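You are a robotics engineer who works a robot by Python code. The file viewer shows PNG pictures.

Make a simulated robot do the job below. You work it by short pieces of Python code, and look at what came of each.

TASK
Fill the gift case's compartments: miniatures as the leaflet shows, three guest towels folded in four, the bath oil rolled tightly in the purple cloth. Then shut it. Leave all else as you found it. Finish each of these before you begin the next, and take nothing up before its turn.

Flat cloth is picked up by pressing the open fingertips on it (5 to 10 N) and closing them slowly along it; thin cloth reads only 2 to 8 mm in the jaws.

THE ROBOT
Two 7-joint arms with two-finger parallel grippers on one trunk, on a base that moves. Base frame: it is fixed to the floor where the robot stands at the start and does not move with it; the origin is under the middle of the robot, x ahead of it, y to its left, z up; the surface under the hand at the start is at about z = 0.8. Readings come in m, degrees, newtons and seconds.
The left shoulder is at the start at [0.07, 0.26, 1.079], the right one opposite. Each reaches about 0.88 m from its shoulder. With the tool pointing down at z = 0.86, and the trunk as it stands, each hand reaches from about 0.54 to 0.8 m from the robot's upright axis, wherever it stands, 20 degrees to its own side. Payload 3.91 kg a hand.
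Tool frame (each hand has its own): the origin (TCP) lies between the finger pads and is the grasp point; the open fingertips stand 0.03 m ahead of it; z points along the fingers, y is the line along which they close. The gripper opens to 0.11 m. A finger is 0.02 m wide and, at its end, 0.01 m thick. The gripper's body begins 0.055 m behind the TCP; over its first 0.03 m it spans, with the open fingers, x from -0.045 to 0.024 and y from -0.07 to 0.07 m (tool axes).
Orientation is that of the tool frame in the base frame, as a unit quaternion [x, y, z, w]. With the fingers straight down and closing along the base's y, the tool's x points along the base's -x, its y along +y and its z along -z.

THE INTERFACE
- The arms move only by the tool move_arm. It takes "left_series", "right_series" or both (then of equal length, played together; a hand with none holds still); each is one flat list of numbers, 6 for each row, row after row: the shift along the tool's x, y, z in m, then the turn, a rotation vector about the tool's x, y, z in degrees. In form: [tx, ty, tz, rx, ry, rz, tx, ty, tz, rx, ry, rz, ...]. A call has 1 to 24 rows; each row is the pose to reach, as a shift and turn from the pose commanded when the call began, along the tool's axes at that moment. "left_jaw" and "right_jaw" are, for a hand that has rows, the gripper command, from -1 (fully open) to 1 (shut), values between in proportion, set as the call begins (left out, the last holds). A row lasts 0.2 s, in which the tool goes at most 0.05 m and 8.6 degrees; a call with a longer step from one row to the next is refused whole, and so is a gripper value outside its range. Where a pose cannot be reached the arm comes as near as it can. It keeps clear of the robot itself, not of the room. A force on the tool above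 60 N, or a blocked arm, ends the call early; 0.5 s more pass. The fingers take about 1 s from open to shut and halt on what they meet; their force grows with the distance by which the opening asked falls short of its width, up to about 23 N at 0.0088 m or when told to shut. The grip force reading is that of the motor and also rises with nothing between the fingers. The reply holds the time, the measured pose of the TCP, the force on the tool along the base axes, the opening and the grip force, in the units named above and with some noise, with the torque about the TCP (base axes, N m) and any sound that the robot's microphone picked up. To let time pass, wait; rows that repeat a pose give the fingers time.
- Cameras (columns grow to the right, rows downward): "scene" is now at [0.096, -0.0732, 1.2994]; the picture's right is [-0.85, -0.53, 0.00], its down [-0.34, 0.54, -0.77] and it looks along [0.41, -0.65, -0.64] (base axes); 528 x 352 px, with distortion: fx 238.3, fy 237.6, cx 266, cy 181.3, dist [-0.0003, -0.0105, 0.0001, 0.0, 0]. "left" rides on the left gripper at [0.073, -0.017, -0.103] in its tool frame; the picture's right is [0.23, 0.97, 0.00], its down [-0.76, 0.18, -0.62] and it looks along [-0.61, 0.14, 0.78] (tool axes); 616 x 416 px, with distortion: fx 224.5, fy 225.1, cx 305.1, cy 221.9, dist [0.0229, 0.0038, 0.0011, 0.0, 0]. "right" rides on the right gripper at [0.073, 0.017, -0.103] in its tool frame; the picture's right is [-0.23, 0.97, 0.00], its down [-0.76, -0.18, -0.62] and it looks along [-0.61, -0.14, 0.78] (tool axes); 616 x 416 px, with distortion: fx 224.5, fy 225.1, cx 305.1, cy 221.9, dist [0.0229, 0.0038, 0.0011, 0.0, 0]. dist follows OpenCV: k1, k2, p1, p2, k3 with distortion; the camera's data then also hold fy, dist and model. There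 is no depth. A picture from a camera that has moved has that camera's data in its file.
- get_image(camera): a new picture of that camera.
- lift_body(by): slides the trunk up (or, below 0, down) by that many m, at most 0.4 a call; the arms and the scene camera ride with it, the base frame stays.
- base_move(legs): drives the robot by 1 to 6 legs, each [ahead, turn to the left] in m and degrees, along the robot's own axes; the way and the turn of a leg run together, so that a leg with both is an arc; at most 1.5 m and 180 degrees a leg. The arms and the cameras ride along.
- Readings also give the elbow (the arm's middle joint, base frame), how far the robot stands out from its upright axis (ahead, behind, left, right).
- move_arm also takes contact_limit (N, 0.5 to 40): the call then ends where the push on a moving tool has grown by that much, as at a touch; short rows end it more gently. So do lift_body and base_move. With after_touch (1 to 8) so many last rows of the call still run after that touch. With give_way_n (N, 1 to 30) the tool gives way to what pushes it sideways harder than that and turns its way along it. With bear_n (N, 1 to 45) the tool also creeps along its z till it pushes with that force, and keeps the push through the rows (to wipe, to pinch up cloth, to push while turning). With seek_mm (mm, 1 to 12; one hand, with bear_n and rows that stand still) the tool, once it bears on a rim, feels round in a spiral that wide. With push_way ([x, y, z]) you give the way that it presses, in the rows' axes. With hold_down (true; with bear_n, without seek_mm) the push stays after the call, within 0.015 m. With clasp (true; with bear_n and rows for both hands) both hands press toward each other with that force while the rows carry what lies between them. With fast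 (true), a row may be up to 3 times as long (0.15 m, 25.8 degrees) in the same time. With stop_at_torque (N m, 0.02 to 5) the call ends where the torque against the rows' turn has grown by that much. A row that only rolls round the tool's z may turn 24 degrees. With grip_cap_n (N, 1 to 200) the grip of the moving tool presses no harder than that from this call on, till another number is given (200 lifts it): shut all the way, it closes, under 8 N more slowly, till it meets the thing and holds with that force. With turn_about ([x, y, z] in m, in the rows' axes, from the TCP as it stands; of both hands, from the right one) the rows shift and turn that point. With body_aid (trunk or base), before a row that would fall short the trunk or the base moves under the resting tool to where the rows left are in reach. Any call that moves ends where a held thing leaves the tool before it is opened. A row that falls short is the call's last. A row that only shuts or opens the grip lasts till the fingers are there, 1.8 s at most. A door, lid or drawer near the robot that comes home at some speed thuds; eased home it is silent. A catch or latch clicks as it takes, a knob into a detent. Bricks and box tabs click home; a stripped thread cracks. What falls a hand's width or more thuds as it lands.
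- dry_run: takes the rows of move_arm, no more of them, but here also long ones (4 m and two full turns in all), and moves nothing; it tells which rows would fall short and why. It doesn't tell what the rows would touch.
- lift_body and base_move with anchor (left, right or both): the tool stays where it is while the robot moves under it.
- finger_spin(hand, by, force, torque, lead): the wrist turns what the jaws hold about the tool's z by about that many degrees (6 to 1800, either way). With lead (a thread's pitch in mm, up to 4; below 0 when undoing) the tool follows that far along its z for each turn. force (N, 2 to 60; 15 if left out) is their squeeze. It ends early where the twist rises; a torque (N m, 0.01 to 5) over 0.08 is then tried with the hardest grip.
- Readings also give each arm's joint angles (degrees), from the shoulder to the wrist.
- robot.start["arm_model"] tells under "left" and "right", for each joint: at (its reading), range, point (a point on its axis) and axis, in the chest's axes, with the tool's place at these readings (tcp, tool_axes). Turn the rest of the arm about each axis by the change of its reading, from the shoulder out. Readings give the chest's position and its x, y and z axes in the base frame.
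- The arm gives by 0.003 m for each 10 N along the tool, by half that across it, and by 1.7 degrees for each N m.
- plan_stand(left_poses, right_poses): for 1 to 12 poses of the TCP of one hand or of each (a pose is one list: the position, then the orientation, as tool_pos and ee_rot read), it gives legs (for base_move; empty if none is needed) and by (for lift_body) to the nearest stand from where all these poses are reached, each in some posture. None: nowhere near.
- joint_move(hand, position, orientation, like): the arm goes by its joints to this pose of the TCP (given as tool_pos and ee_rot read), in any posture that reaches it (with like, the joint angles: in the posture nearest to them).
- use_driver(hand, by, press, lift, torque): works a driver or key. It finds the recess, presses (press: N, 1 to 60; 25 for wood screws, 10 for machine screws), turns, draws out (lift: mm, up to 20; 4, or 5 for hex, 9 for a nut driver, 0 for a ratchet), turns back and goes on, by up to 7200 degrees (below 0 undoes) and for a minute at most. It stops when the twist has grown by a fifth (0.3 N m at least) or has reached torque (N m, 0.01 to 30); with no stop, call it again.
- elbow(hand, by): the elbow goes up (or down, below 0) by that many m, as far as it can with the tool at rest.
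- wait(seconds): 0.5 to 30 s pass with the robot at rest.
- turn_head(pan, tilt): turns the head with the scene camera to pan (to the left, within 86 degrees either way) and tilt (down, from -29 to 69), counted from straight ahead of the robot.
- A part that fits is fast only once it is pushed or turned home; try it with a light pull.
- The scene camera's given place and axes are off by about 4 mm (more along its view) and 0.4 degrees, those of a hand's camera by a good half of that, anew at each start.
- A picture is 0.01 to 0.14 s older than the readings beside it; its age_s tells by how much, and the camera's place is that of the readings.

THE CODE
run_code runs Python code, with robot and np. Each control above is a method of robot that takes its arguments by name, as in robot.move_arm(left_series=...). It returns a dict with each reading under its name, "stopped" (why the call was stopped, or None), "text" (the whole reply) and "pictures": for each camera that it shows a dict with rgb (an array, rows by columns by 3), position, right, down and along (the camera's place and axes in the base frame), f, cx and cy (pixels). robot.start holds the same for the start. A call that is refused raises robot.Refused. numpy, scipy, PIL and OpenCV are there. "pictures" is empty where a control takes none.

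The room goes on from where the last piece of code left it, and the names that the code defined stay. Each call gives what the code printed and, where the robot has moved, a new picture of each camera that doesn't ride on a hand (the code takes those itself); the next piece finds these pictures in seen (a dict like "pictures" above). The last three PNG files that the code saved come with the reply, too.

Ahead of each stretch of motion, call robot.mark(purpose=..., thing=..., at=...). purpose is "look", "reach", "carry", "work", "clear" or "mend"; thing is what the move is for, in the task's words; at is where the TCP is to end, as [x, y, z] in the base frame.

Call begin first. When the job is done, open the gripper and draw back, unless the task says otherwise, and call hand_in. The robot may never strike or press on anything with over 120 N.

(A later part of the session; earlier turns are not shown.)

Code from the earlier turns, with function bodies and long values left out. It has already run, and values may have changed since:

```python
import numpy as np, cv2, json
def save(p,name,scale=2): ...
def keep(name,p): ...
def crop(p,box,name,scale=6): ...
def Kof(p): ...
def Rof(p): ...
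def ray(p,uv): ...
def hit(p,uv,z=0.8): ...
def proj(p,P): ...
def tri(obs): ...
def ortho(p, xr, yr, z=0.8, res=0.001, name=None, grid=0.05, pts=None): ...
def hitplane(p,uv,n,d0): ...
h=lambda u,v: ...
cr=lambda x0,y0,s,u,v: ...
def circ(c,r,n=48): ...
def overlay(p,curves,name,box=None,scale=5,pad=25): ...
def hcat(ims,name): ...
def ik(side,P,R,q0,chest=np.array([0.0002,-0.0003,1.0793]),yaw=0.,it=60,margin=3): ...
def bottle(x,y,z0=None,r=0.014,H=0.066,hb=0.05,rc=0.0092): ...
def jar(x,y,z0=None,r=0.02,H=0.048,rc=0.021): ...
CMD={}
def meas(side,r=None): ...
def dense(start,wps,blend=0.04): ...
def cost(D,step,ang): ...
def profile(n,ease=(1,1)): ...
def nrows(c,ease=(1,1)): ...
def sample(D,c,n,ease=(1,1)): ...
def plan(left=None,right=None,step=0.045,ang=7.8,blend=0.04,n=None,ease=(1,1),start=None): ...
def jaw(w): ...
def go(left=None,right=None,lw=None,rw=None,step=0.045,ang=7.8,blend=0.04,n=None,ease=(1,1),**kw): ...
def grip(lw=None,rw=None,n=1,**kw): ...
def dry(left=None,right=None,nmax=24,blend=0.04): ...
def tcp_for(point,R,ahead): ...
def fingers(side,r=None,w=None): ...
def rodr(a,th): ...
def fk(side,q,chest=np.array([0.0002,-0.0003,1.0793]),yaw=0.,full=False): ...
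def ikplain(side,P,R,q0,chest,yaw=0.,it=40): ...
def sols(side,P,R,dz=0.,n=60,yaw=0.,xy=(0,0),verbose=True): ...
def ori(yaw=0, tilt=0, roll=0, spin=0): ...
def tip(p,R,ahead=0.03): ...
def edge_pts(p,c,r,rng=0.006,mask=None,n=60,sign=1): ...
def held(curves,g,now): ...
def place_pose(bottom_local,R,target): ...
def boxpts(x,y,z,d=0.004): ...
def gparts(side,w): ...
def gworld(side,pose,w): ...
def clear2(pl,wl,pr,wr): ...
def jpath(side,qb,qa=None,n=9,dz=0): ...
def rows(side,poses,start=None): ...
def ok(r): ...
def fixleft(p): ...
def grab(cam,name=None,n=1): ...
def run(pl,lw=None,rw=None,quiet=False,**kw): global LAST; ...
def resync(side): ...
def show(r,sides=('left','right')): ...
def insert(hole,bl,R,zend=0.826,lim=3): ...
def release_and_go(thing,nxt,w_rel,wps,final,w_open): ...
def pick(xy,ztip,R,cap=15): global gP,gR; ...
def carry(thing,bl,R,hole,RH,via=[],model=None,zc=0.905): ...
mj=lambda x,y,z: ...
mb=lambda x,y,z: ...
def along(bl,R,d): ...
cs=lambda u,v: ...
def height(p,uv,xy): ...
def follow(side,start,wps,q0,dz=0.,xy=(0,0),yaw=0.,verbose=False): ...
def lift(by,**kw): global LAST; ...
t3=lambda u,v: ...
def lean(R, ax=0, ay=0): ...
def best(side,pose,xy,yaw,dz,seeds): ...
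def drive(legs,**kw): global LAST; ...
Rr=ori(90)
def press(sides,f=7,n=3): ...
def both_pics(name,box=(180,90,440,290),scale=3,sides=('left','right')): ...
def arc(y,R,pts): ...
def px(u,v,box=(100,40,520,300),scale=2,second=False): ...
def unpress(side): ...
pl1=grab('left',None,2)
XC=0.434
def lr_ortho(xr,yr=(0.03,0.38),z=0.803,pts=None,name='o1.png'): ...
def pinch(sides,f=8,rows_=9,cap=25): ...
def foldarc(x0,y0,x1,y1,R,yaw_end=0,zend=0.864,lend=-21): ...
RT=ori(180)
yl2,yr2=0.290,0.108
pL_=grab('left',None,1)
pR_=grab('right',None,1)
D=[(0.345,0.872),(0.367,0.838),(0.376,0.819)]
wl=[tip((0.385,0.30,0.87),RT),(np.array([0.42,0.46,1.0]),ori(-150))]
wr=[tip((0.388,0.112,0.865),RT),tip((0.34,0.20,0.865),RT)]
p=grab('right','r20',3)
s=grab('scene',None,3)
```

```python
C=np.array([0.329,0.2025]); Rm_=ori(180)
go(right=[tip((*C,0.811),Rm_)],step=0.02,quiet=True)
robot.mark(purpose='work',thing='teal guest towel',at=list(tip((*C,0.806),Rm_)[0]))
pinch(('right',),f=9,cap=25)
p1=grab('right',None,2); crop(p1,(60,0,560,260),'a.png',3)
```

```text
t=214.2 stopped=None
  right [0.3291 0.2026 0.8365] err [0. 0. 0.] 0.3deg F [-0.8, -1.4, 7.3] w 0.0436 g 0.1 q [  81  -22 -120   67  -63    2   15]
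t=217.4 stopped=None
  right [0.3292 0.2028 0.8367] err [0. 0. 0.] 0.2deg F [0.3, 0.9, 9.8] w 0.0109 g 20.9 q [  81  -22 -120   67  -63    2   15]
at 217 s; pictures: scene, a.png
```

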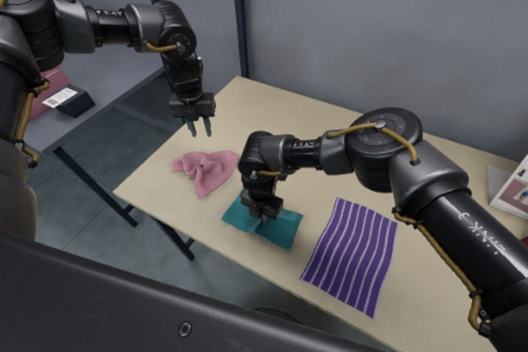

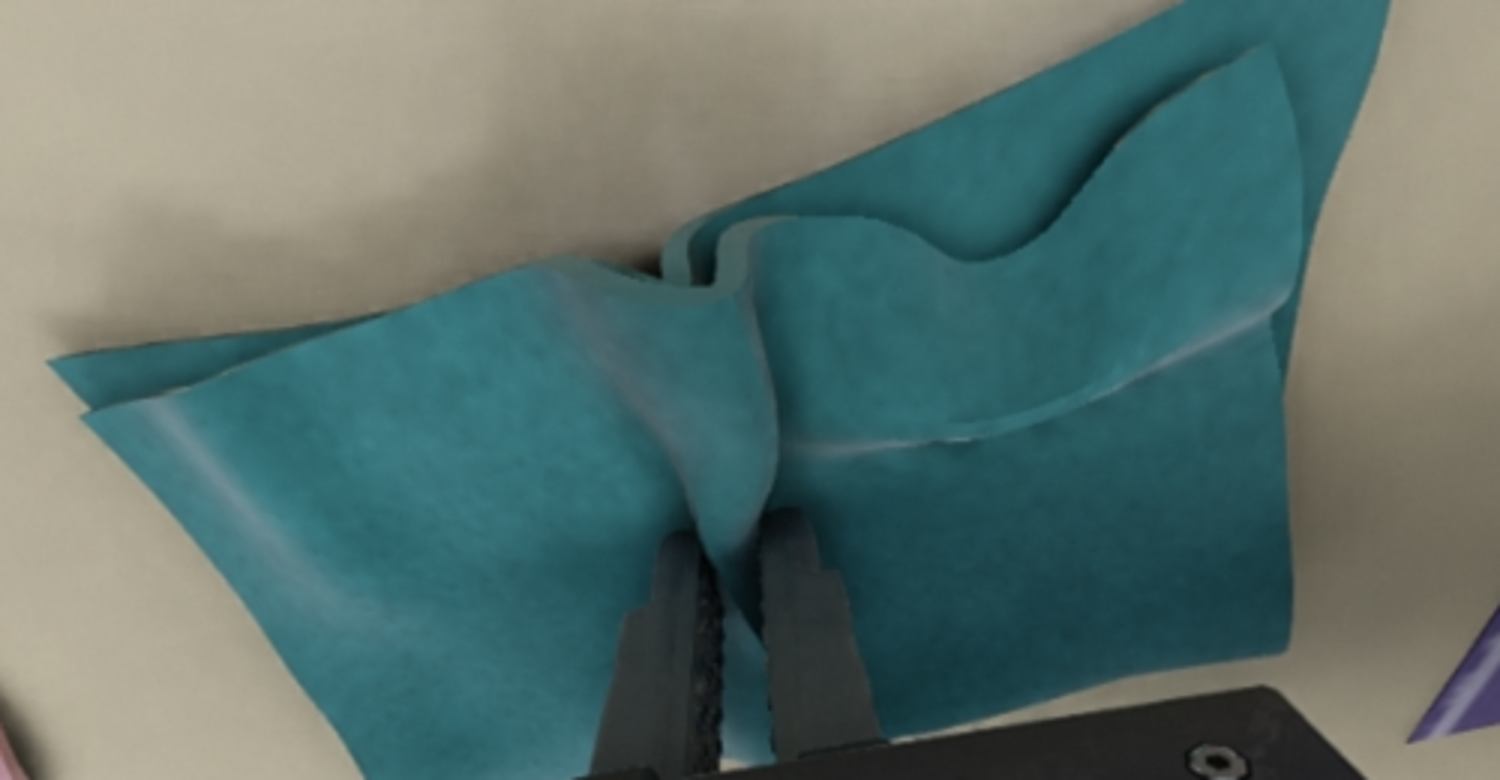

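```python
robot.mark(purpose='carry',thing='teal guest towel',at=[0.434,-0.665,0.87])
go(right=[tip((C[0],C[1]-0.002,0.85),Rm_),tip((C[0]+0.005,C[1]-0.008,0.962),Rm_)],step=0.025)
p1=grab('right',None,2); s=grab('scene',None,3); pL_=grab('left',None,2)
crop(p1,(120,40,500,260),'b.png',3); crop(s,(190,110,370,260),'c.png',6); save(pL_,'a.png')
```

```text
t=219.5 stopped=None
  right [0.3338 0.1945 0.9911] err [-0.2  0.  -0.9] 0.2deg F [0.0, 0.1, -0.9] w 0.0102 g 19.2 q [ 100  -17 -108   84  -70   12   25]
at 222 s; pictures: scene, b.png, c.png, a.png
```

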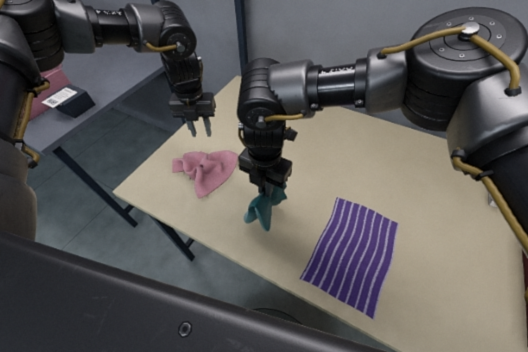

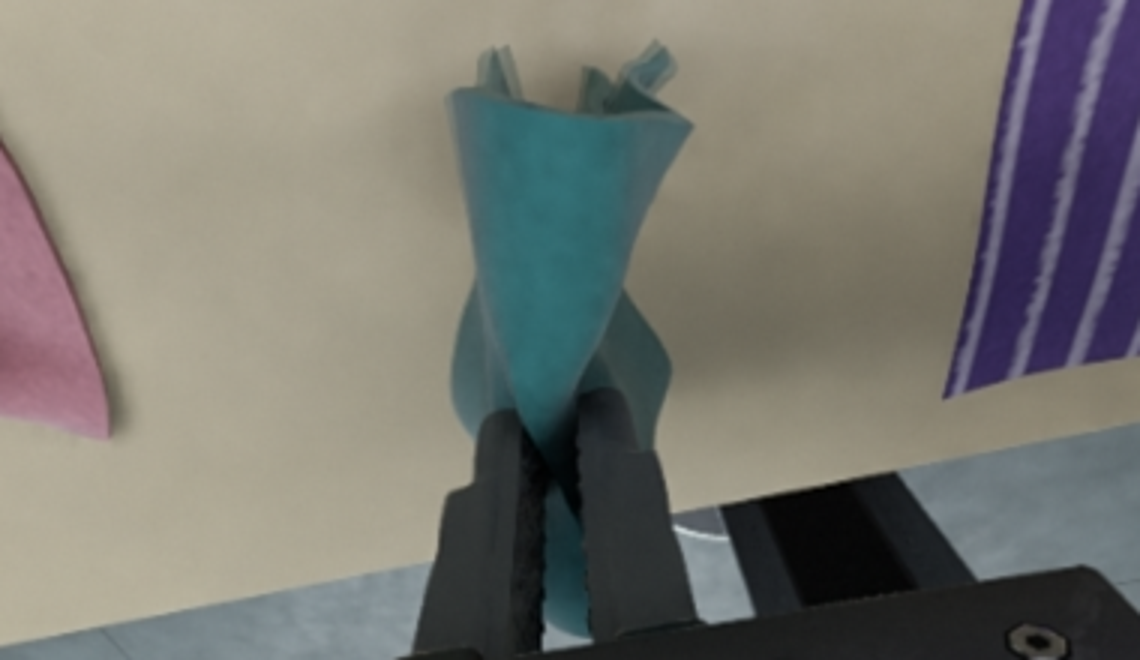

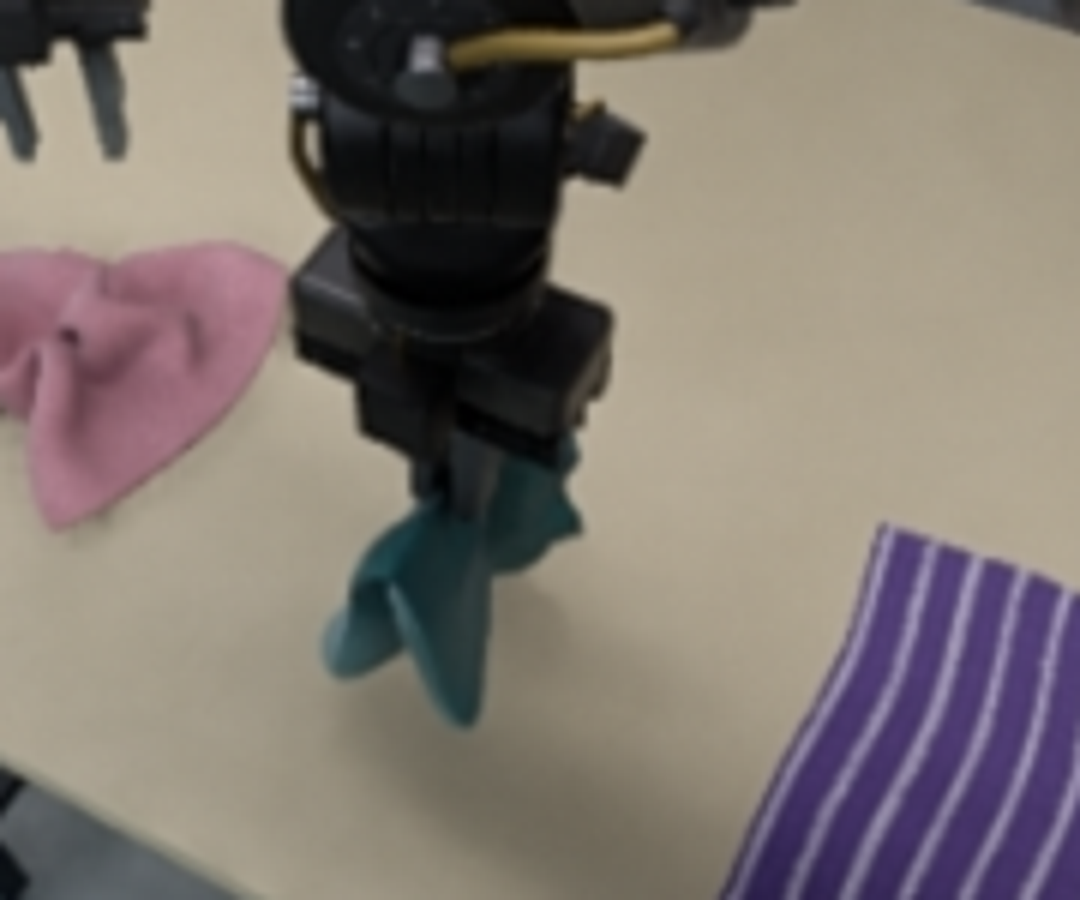

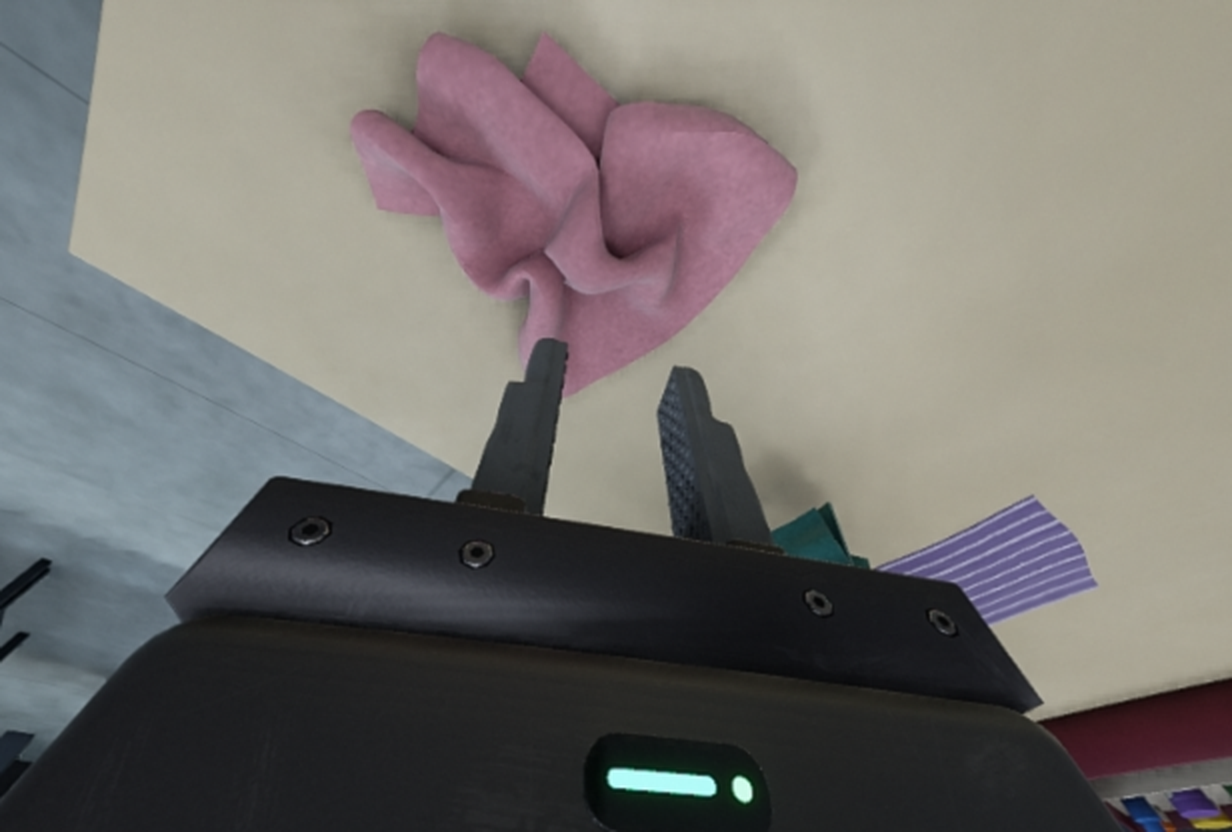

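```python
wr=[tip((0.38,-0.10,0.965),Rm_),tip((XC,-0.44,0.955),Rm_),tip((XC,-0.53,0.925),Rm_),tip((XC,-0.59,0.888),Rm_)]
if ok(dry(right=wr)):
    LAST=robot.turn_head(pan=-35,tilt=52)
    go(right=wr[:2],step=0.04,ease=(1,0),quiet=True)
    go(right=wr[2:],step=0.02,ease=(0,1))
    p1=grab('right',None,2); s=grab('scene',None,3)
    crop(p1,(60,0,560,260),'b.png',3); crop(s,(315,110,465,210),'c.png',7)
```

```text
rows 20 | every row is in reach
t=230.1 stopped=None
  right [ 0.4353 -0.5907  0.9189] err [ 1.3 -0.7  0.9] 0.2deg F [-0.3, 0.1, -0.4] w 0.0099 g 18.9 q [ 103   83 -126   81  -67    5  -78]
at 231 s; pictures: scene, b.png, c.png
```

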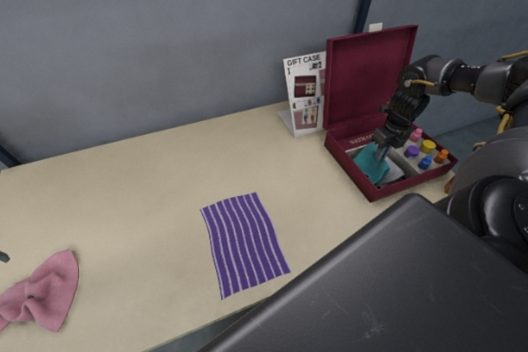

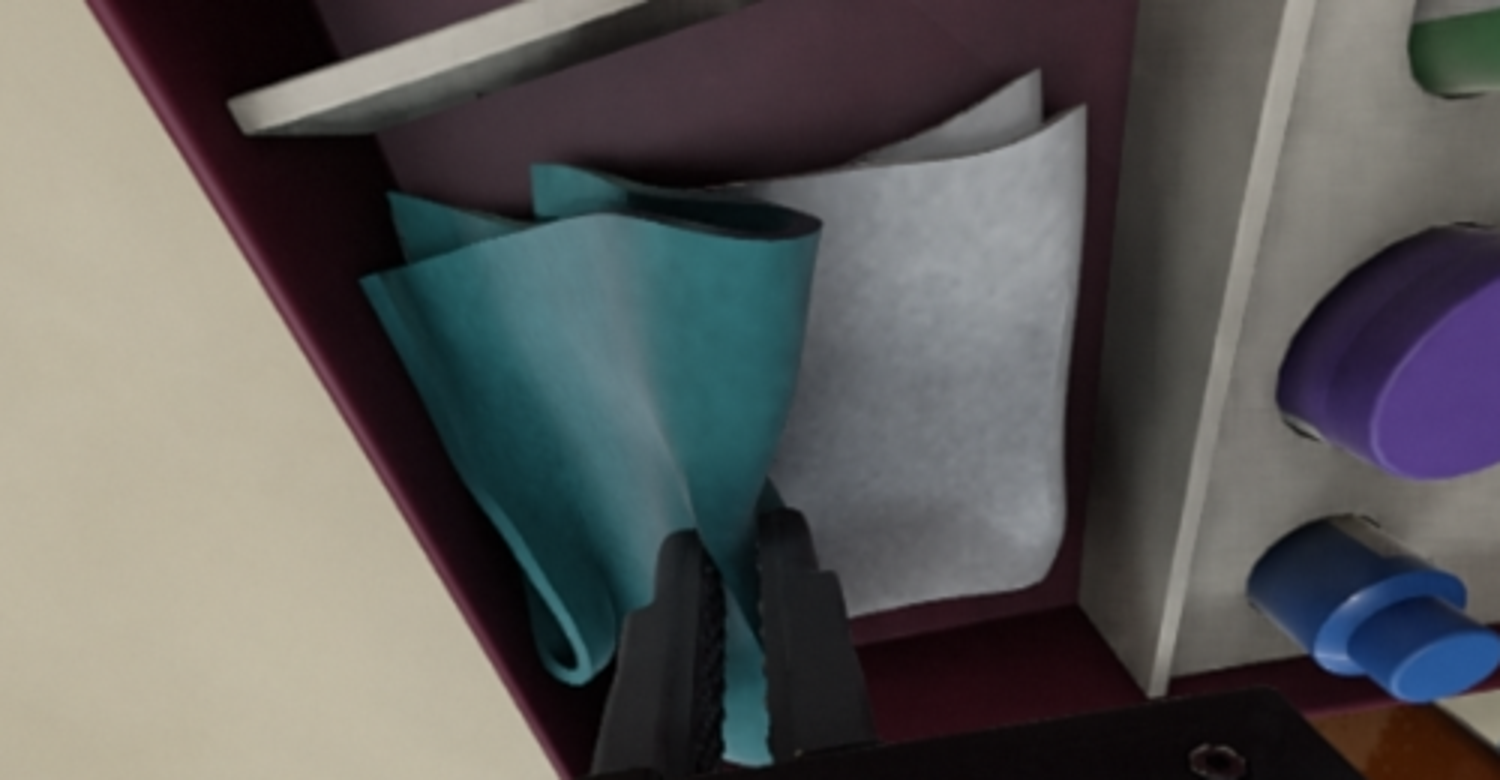

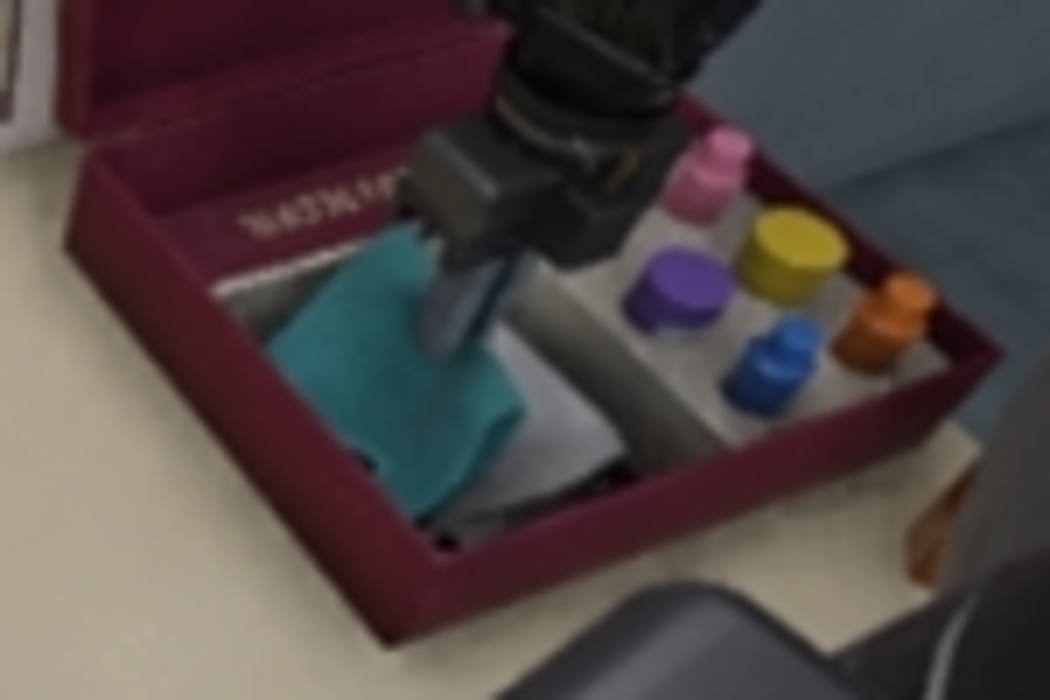

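```python
resync('right')
go(right=[tip((XC,-0.628,0.872),Rm_),tip((XC,-0.657,0.853),Rm_)],step=0.012)
p1=grab('right',None,2); s=grab('scene',None,3)
crop(p1,(60,0,560,260),'b.png',3); crop(s,(315,110,465,210),'c.png',7)
```

```text
t=232.4 stopped=None
  right [ 0.4338 -0.6568  0.8827] err [-0.2  0.2 -0.3] 0.1deg F [0.0, 0.6, -0.2] w 0.0099 g 20.0 q [  89   80 -123   63  -59   14  -89]
at 233 s; pictures: scene, b.png, c.png
```

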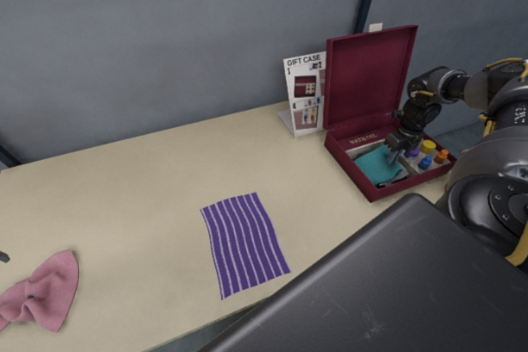

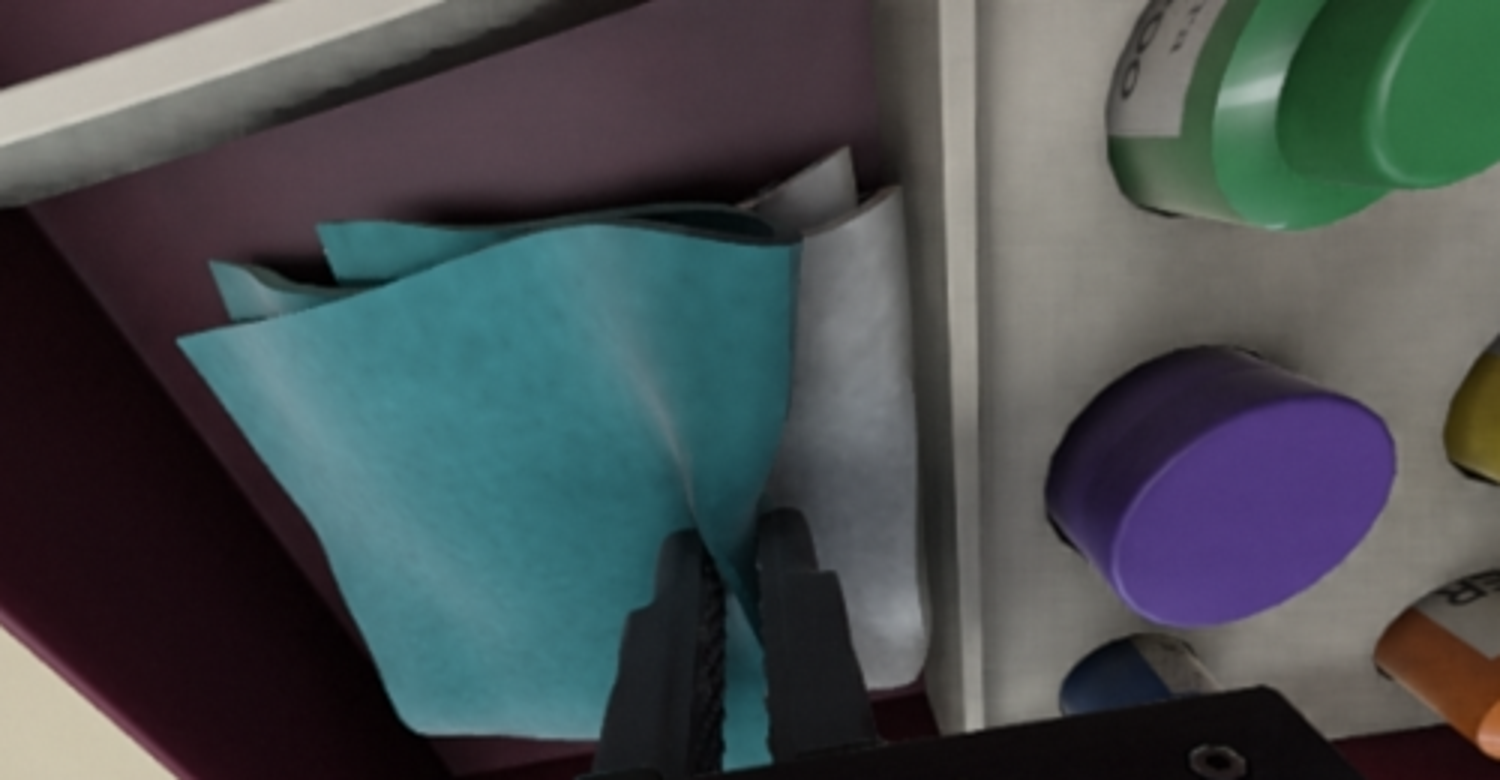

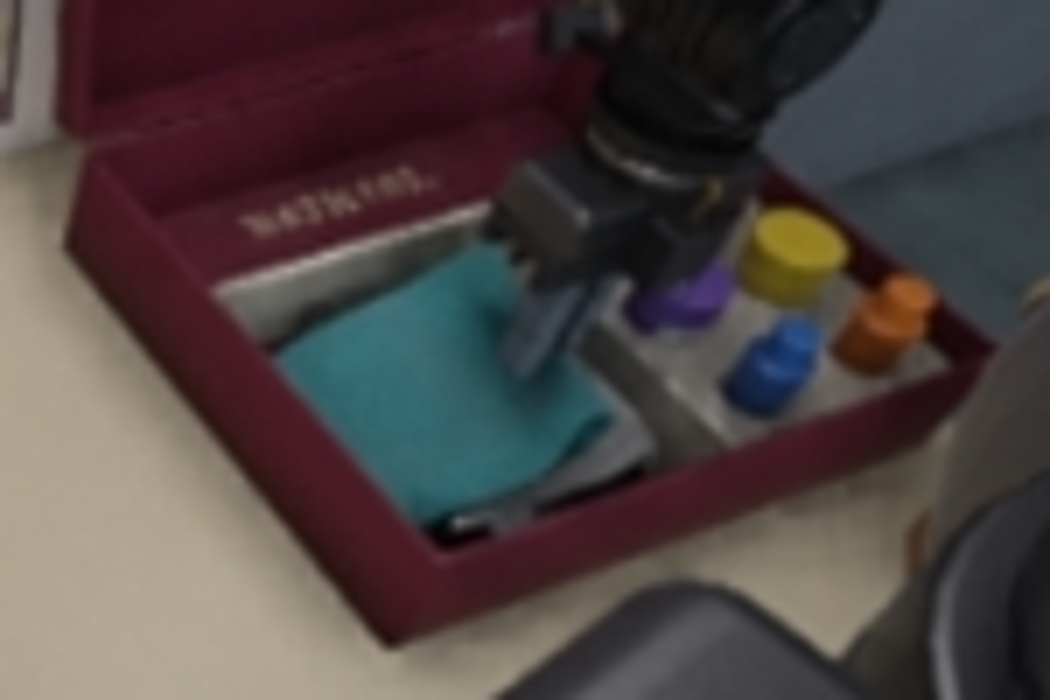

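```python
robot.mark(purpose='clear',thing='teal guest towel',at=[XC,-0.60,0.97])
go(right=[tip((XC,-0.659,0.848),Rm_)],rw=0.03,n=4)
go(right=[tip((XC,-0.661,0.895),Rm_),tip((XC,-0.60,0.935),Rm_)],step=0.03,blend=0.025)
p1=grab('right','r21',3); s=grab('scene',None,3)
crop(p1,(120,0,520,280),'b.png',3); crop(s,(315,110,465,210),'c.png',7)
ortho(p1,(0.32,0.56),(-0.73,-0.49),z=0.838,res=0.0003,name='t.png',grid=0.02)
```

```text
t=233.9 stopped=None
  right [ 0.4334 -0.6581  0.8777] err [-0.6  0.9 -0.3] 0.1deg F [0.0, 0.0, 0.0] w 0.03 g 0.1 q [  88   79 -123   63  -58   15  -89]
t=235.6 stopped=None
  right [ 0.4331 -0.5996  0.9646] err [-0.9  0.4 -0.4] 0.2deg F [0.1, 0.1, -0.1] w 0.03 g 0.1 q [ 102   86 -113   81  -79    2  -82]
at 236 s; pictures: scene, b.png, c.png, t.png
```

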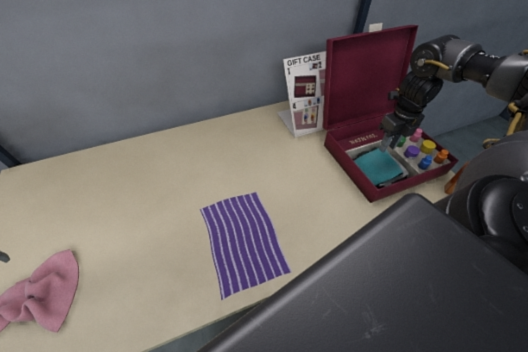

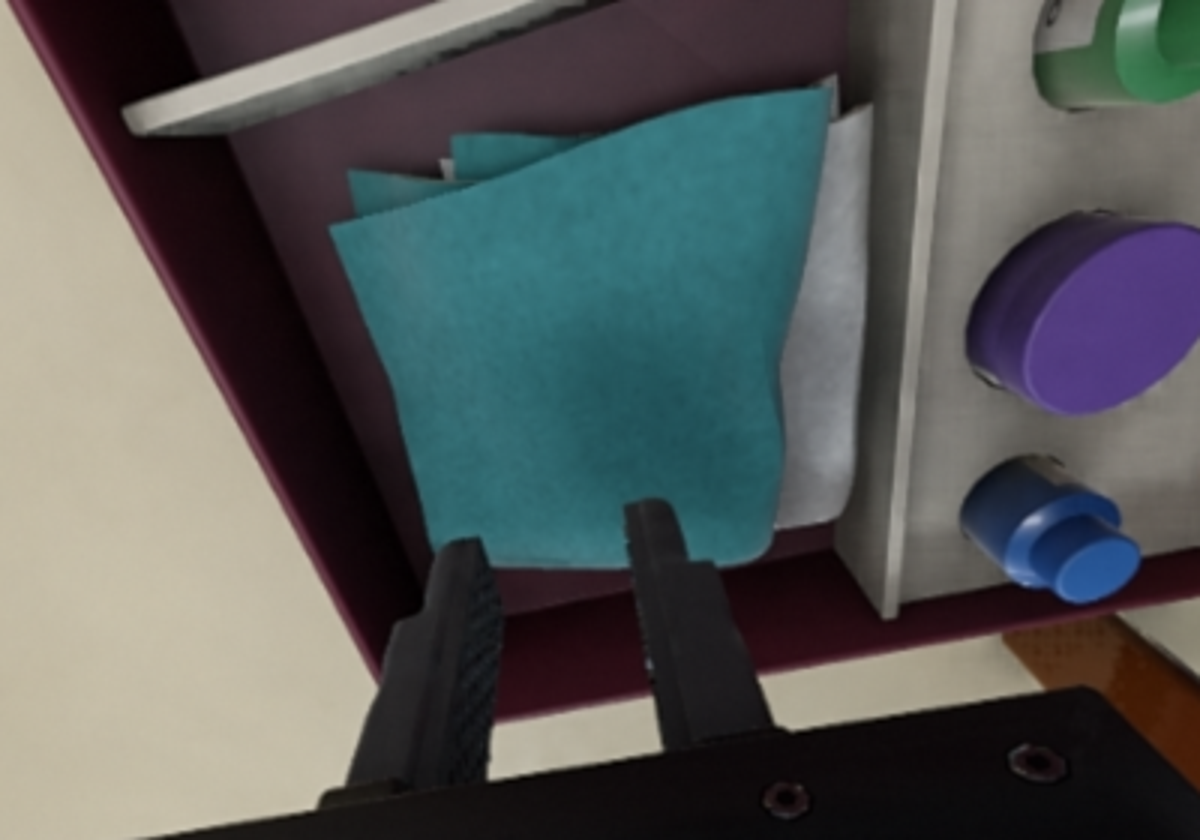

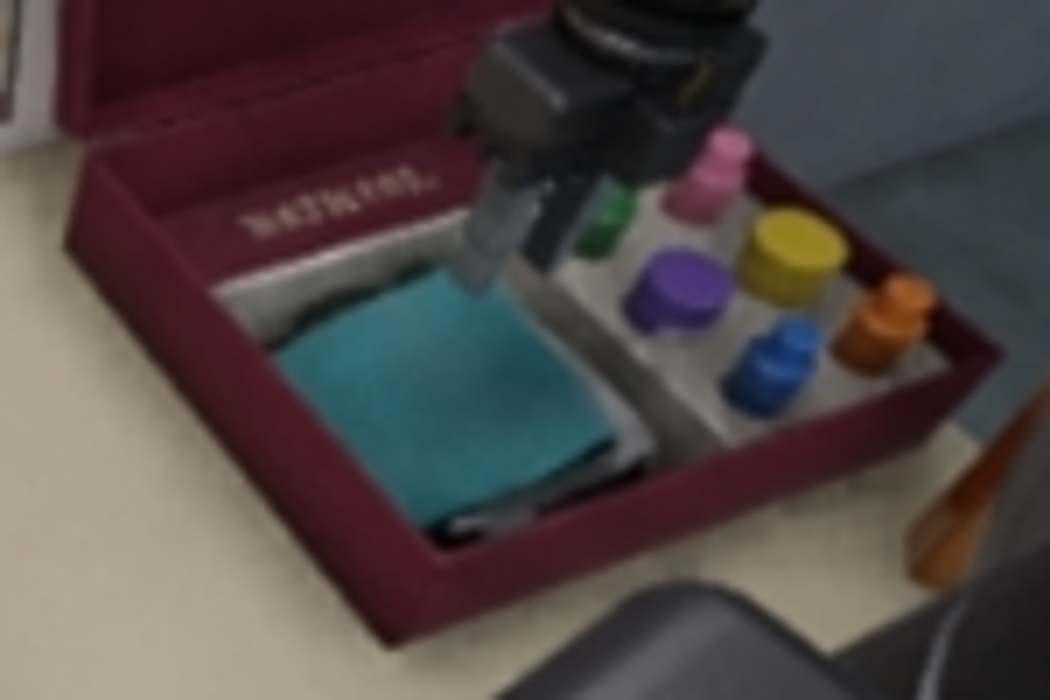

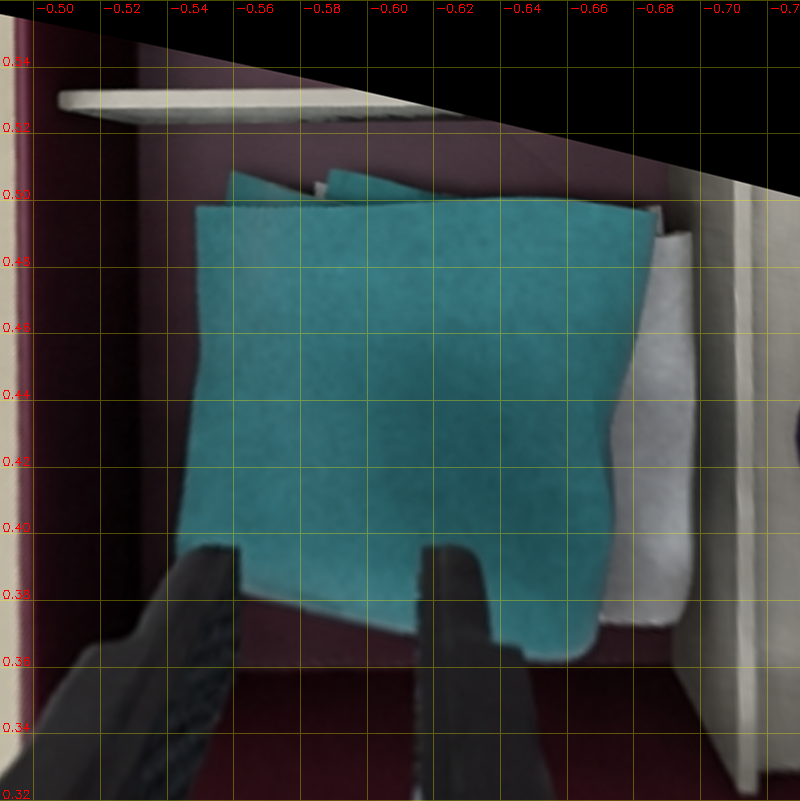

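```python
pk1=grab('left','pk1',6); keep('pk0',pl1)
crop(pk1,(160,0,420,215),'a.png',5)
crop(pl1,(170,0,380,190),'b.png',5)
ortho(pk1,(0.26,0.56),(0.35,0.66),z=0.805,res=0.0003,name='t.png',grid=0.02)
```

```text
at 236 s; pictures: a.png, b.png, t.png
```

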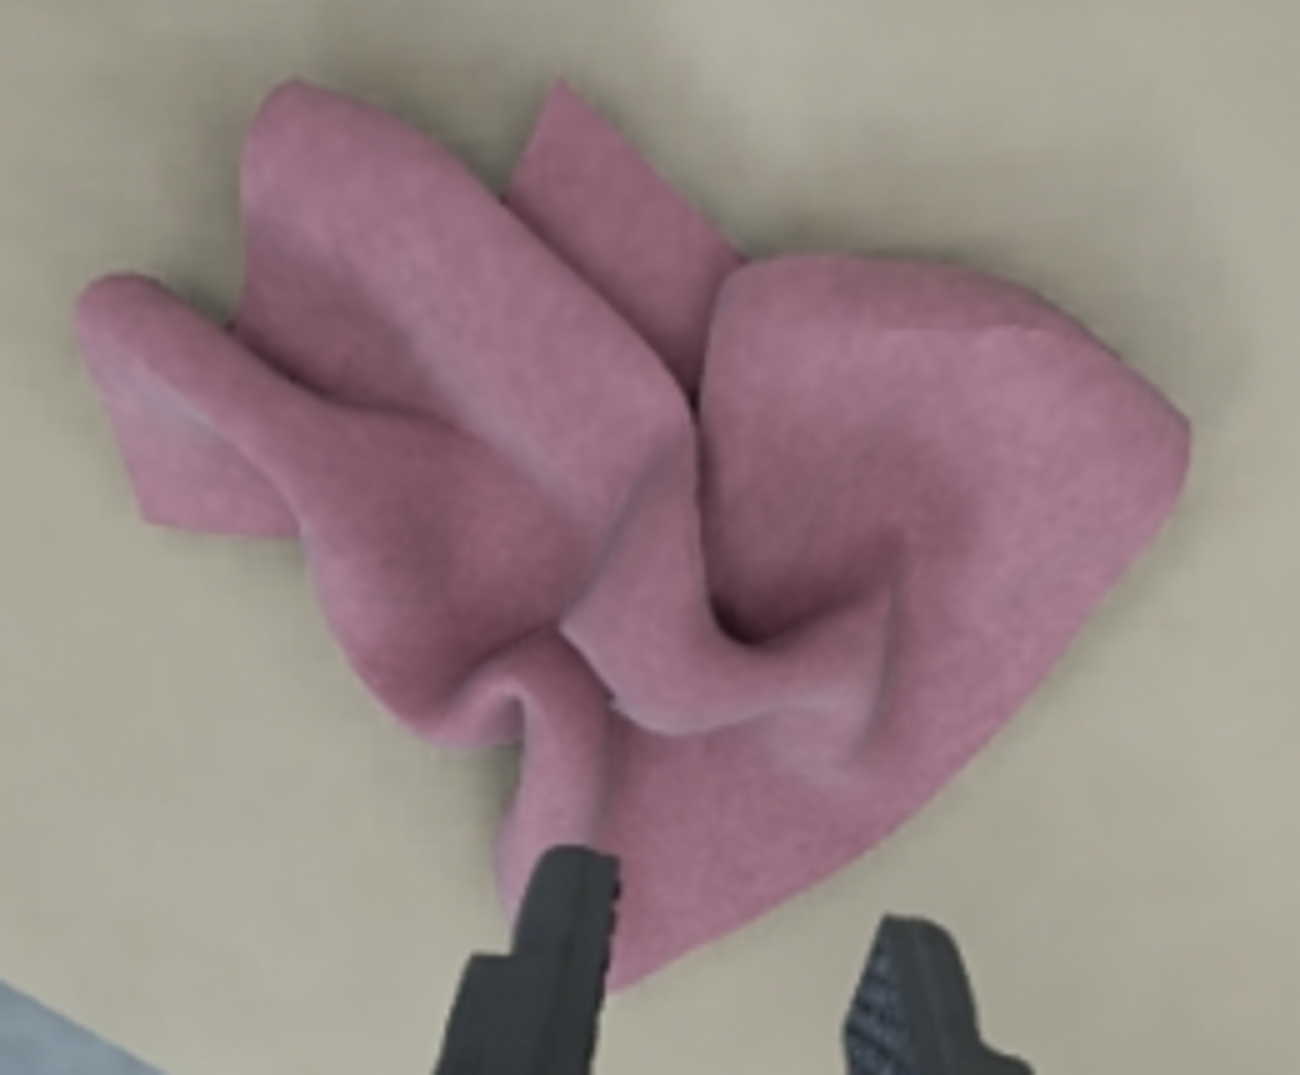

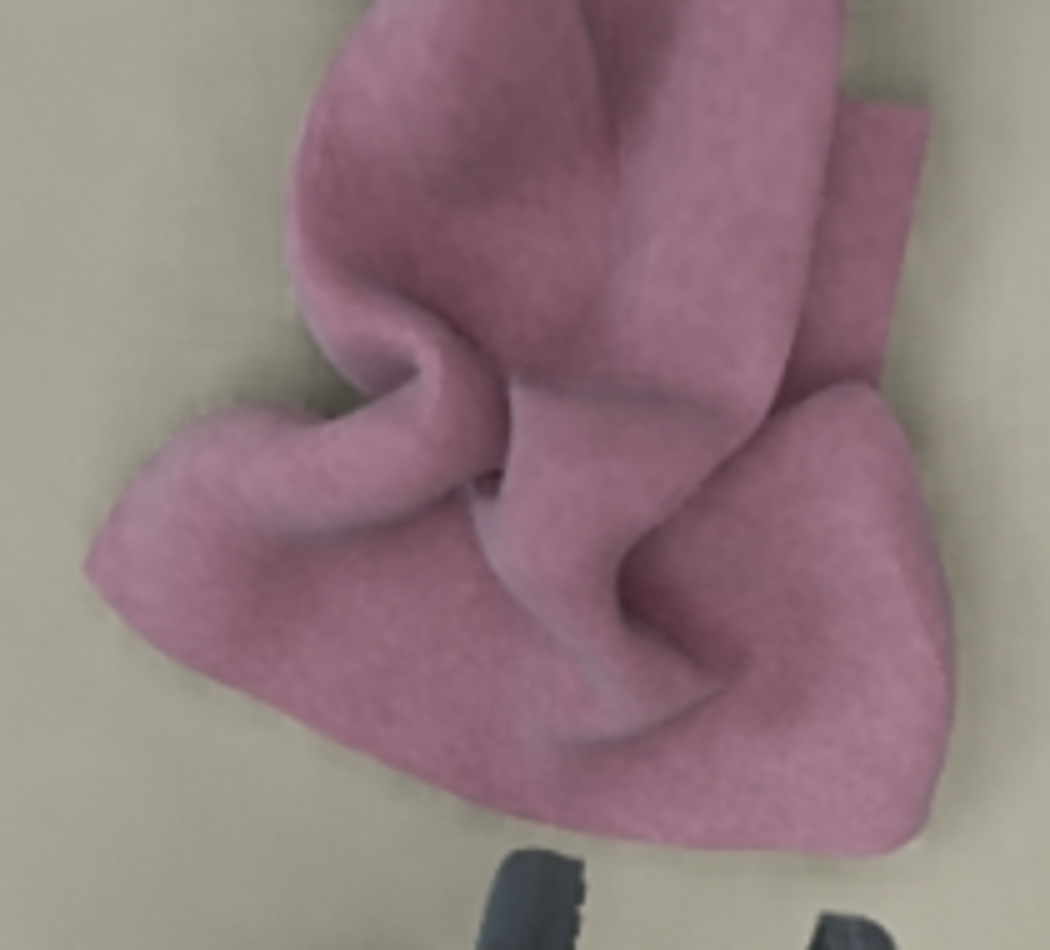

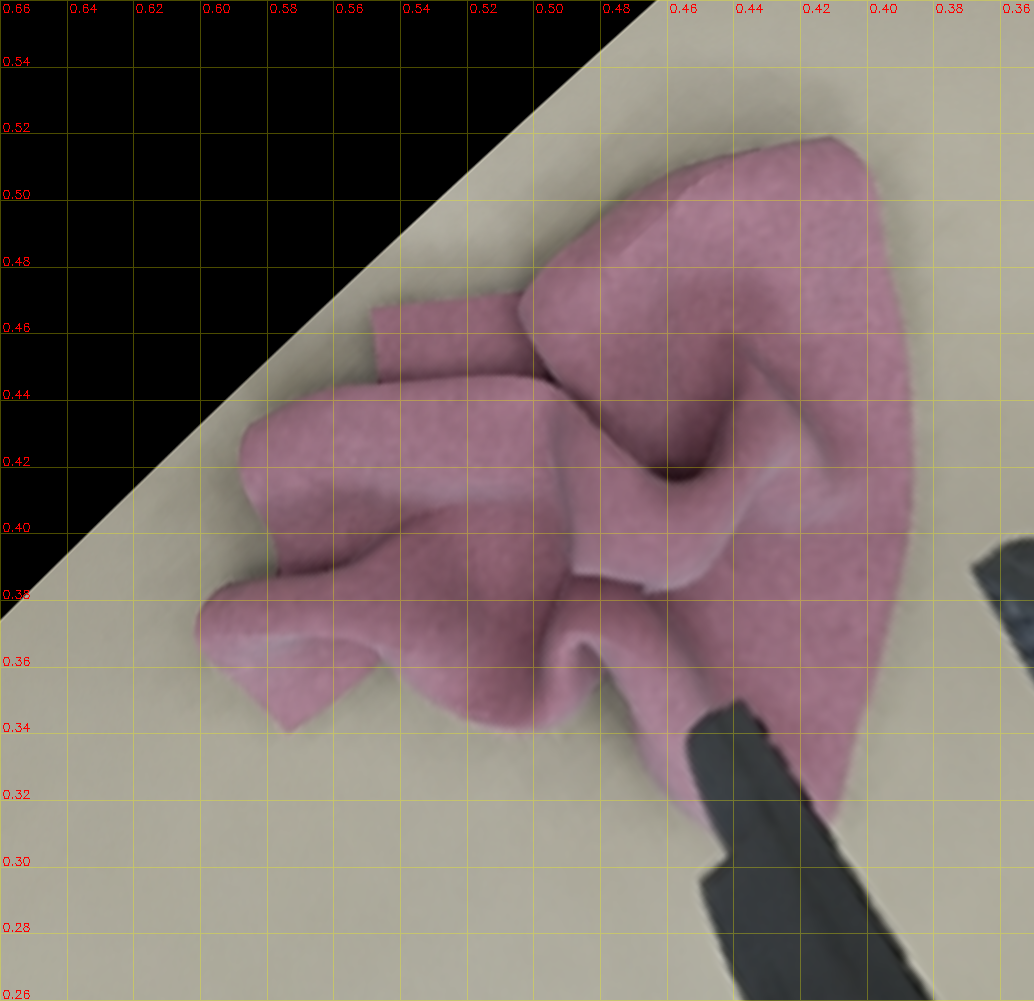

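```python
S0=np.array([0.398,0.407]); RS=ori(-97)
wl=[tip((*S0,0.88),RS),tip((*S0,0.835),RS)]
wr=[tip((0.44,-0.40,0.96),ori(165)),tip((0.42,-0.02,0.93),Rr)]
S1=np.array([0.285,0.215]); RS1=ori(-187)
if ok(dry(left=wl+[tip((*S0,0.803),RS),tip((*S1,0.803),RS1)],blend=0.005)) and ok(dry(right=wr)):
    robot.mark(purpose='reach',thing='pink guest towel',at=list(tip((*S0,0.803),RS)[0]))
    LAST=robot.turn_head(pan=15,tilt=55)
    go(left=wl,right=wr,lw=0.06,rw=0.026,blend=0.03)
    p=grab('left','pk2',3); save(p,'a.png')
    ortho(p,(0.26,0.56),(0.33,0.60),z=0.804,res=0.0003,name='t.png',grid=0.02,pts=[S0+[0.035,-0.004],S0-[0.035,-0.004]])
```

```text
rows 22 | every row is in reach
rows 16 | every row is in reach
t=240.8 stopped=None
  left [0.3983 0.4067 0.8643] err [ 0.3 -0.3 -0.7] 0.4deg F [-0.3, -0.6, 0.0] w 0.0597 g 0.0 q [  85   33 -113   84  -64   -2   31]
  right [ 0.4181 -0.0195  0.9593] err [-1.9  0.5 -0.7] 0.2deg F [-0.2, -0.2, 0.0] w 0.0261 g 0.1 q [  97   17 -111  108  -70    0  103]
at 241 s; pictures: scene, a.png, t.png
```

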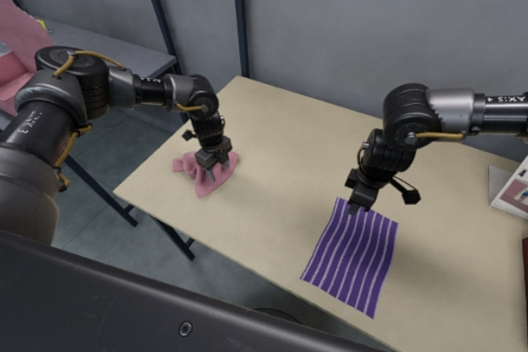

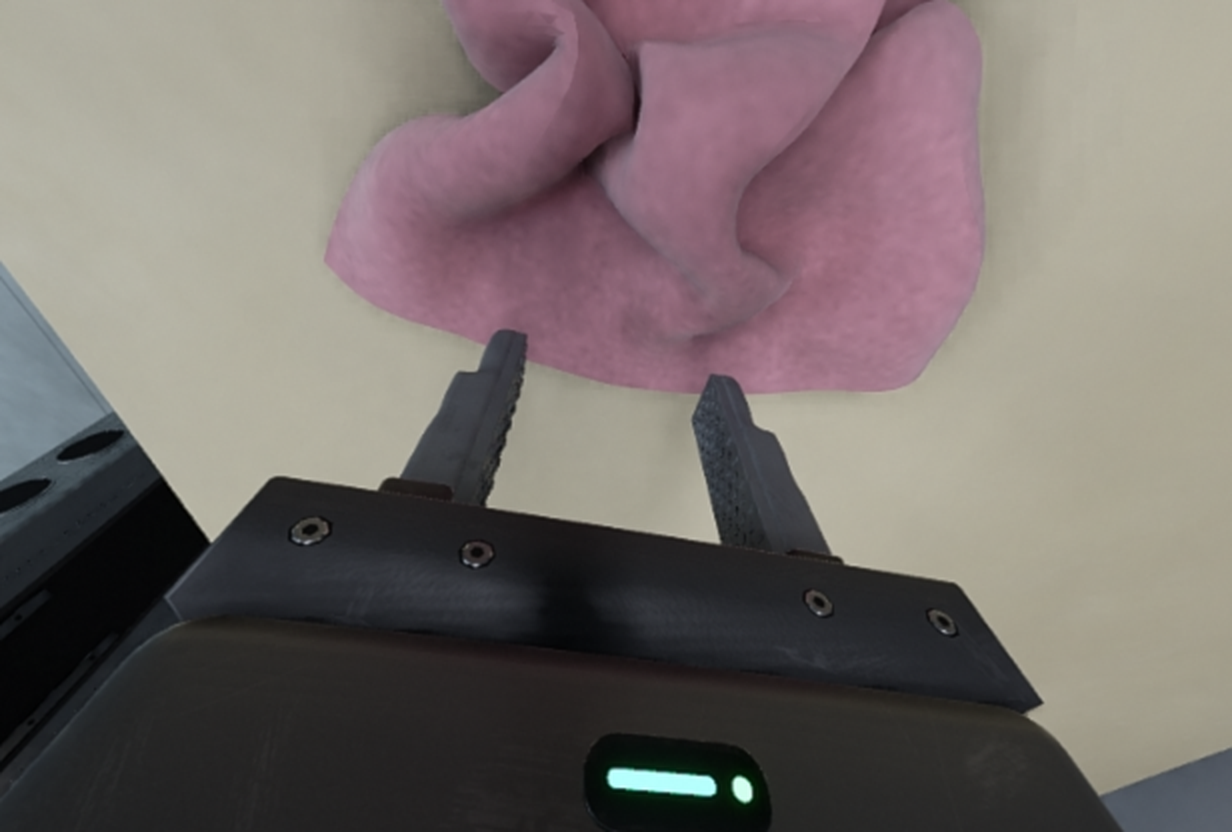

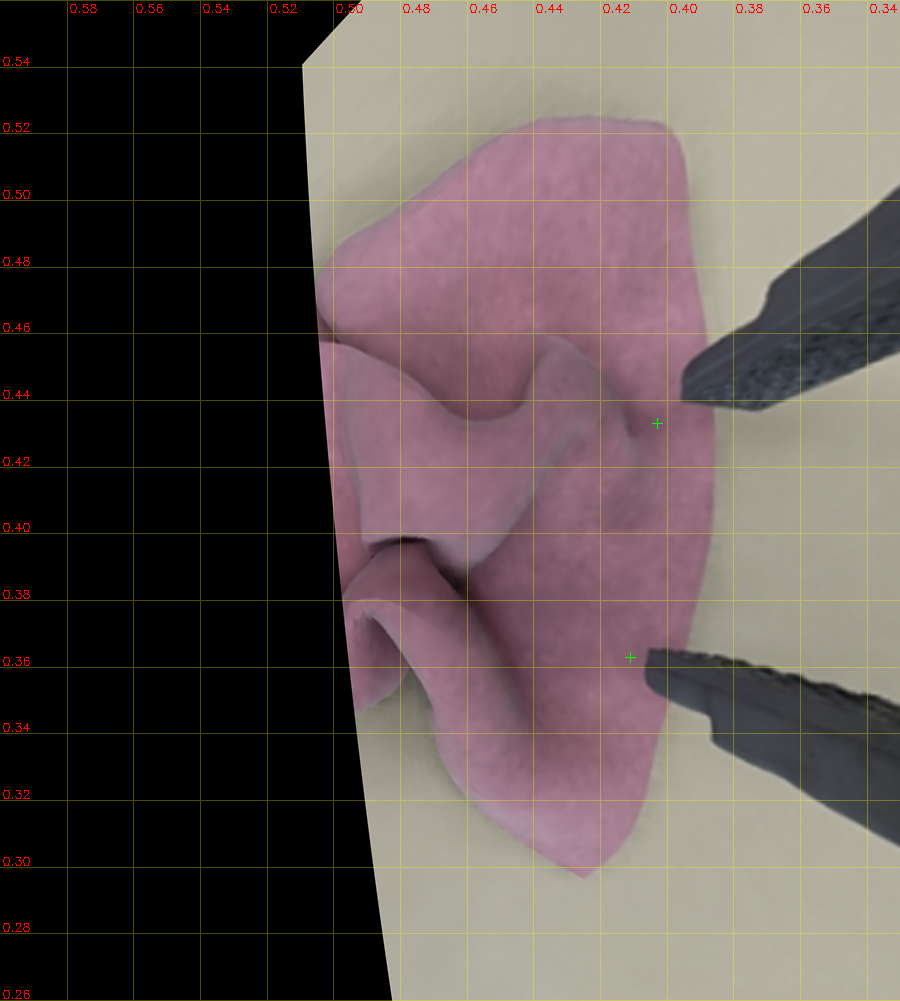

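```python
resync('left')
S0=np.array([0.398,0.405])
go(left=[tip((*S0,0.808),RS)],step=0.015,quiet=True)
robot.mark(purpose='carry',thing='pink guest towel',at=list(tip((*S1,0.803),RS1)[0]))
press(('left',),f=4)
z=CMD['left'][0][2]-0.03
r=go(left=[tip((0.37,0.30,z),ori(-130)),tip((*S1,z),RS1)],step=0.022,ang=6,blend=0.05,bear_n=4)
p=grab('left','pk3',3); s=grab('scene',None,4); pR_=grab('right',None,2)
crop(s,(200,120,370,260),'a.png',6)
ortho(p,(0.22,0.52),(0.04,0.38),z=0.804,res=0.0004,name='t.png',grid=0.02); save(pR_,'b.png')
```

```text
t=242.6 stopped=None
  left [0.3982 0.4051 0.8346] err [0. 0. 0.] 0.2deg F [-0.3, 0.0, 1.8] w 0.0597 g 0.0 q [  82   32 -114   81  -61   -3   30]
t=246.6 stopped=None
  left [0.2854 0.2152 0.8341] err [0. 0. 0.] 0.5deg F [0.6, 1.0, 3.5] w 0.0594 g 0.1 q [  82   16 -120  112  -62  -19  -17]
at 247 s; pictures: scene, a.png, t.png, b.png
```

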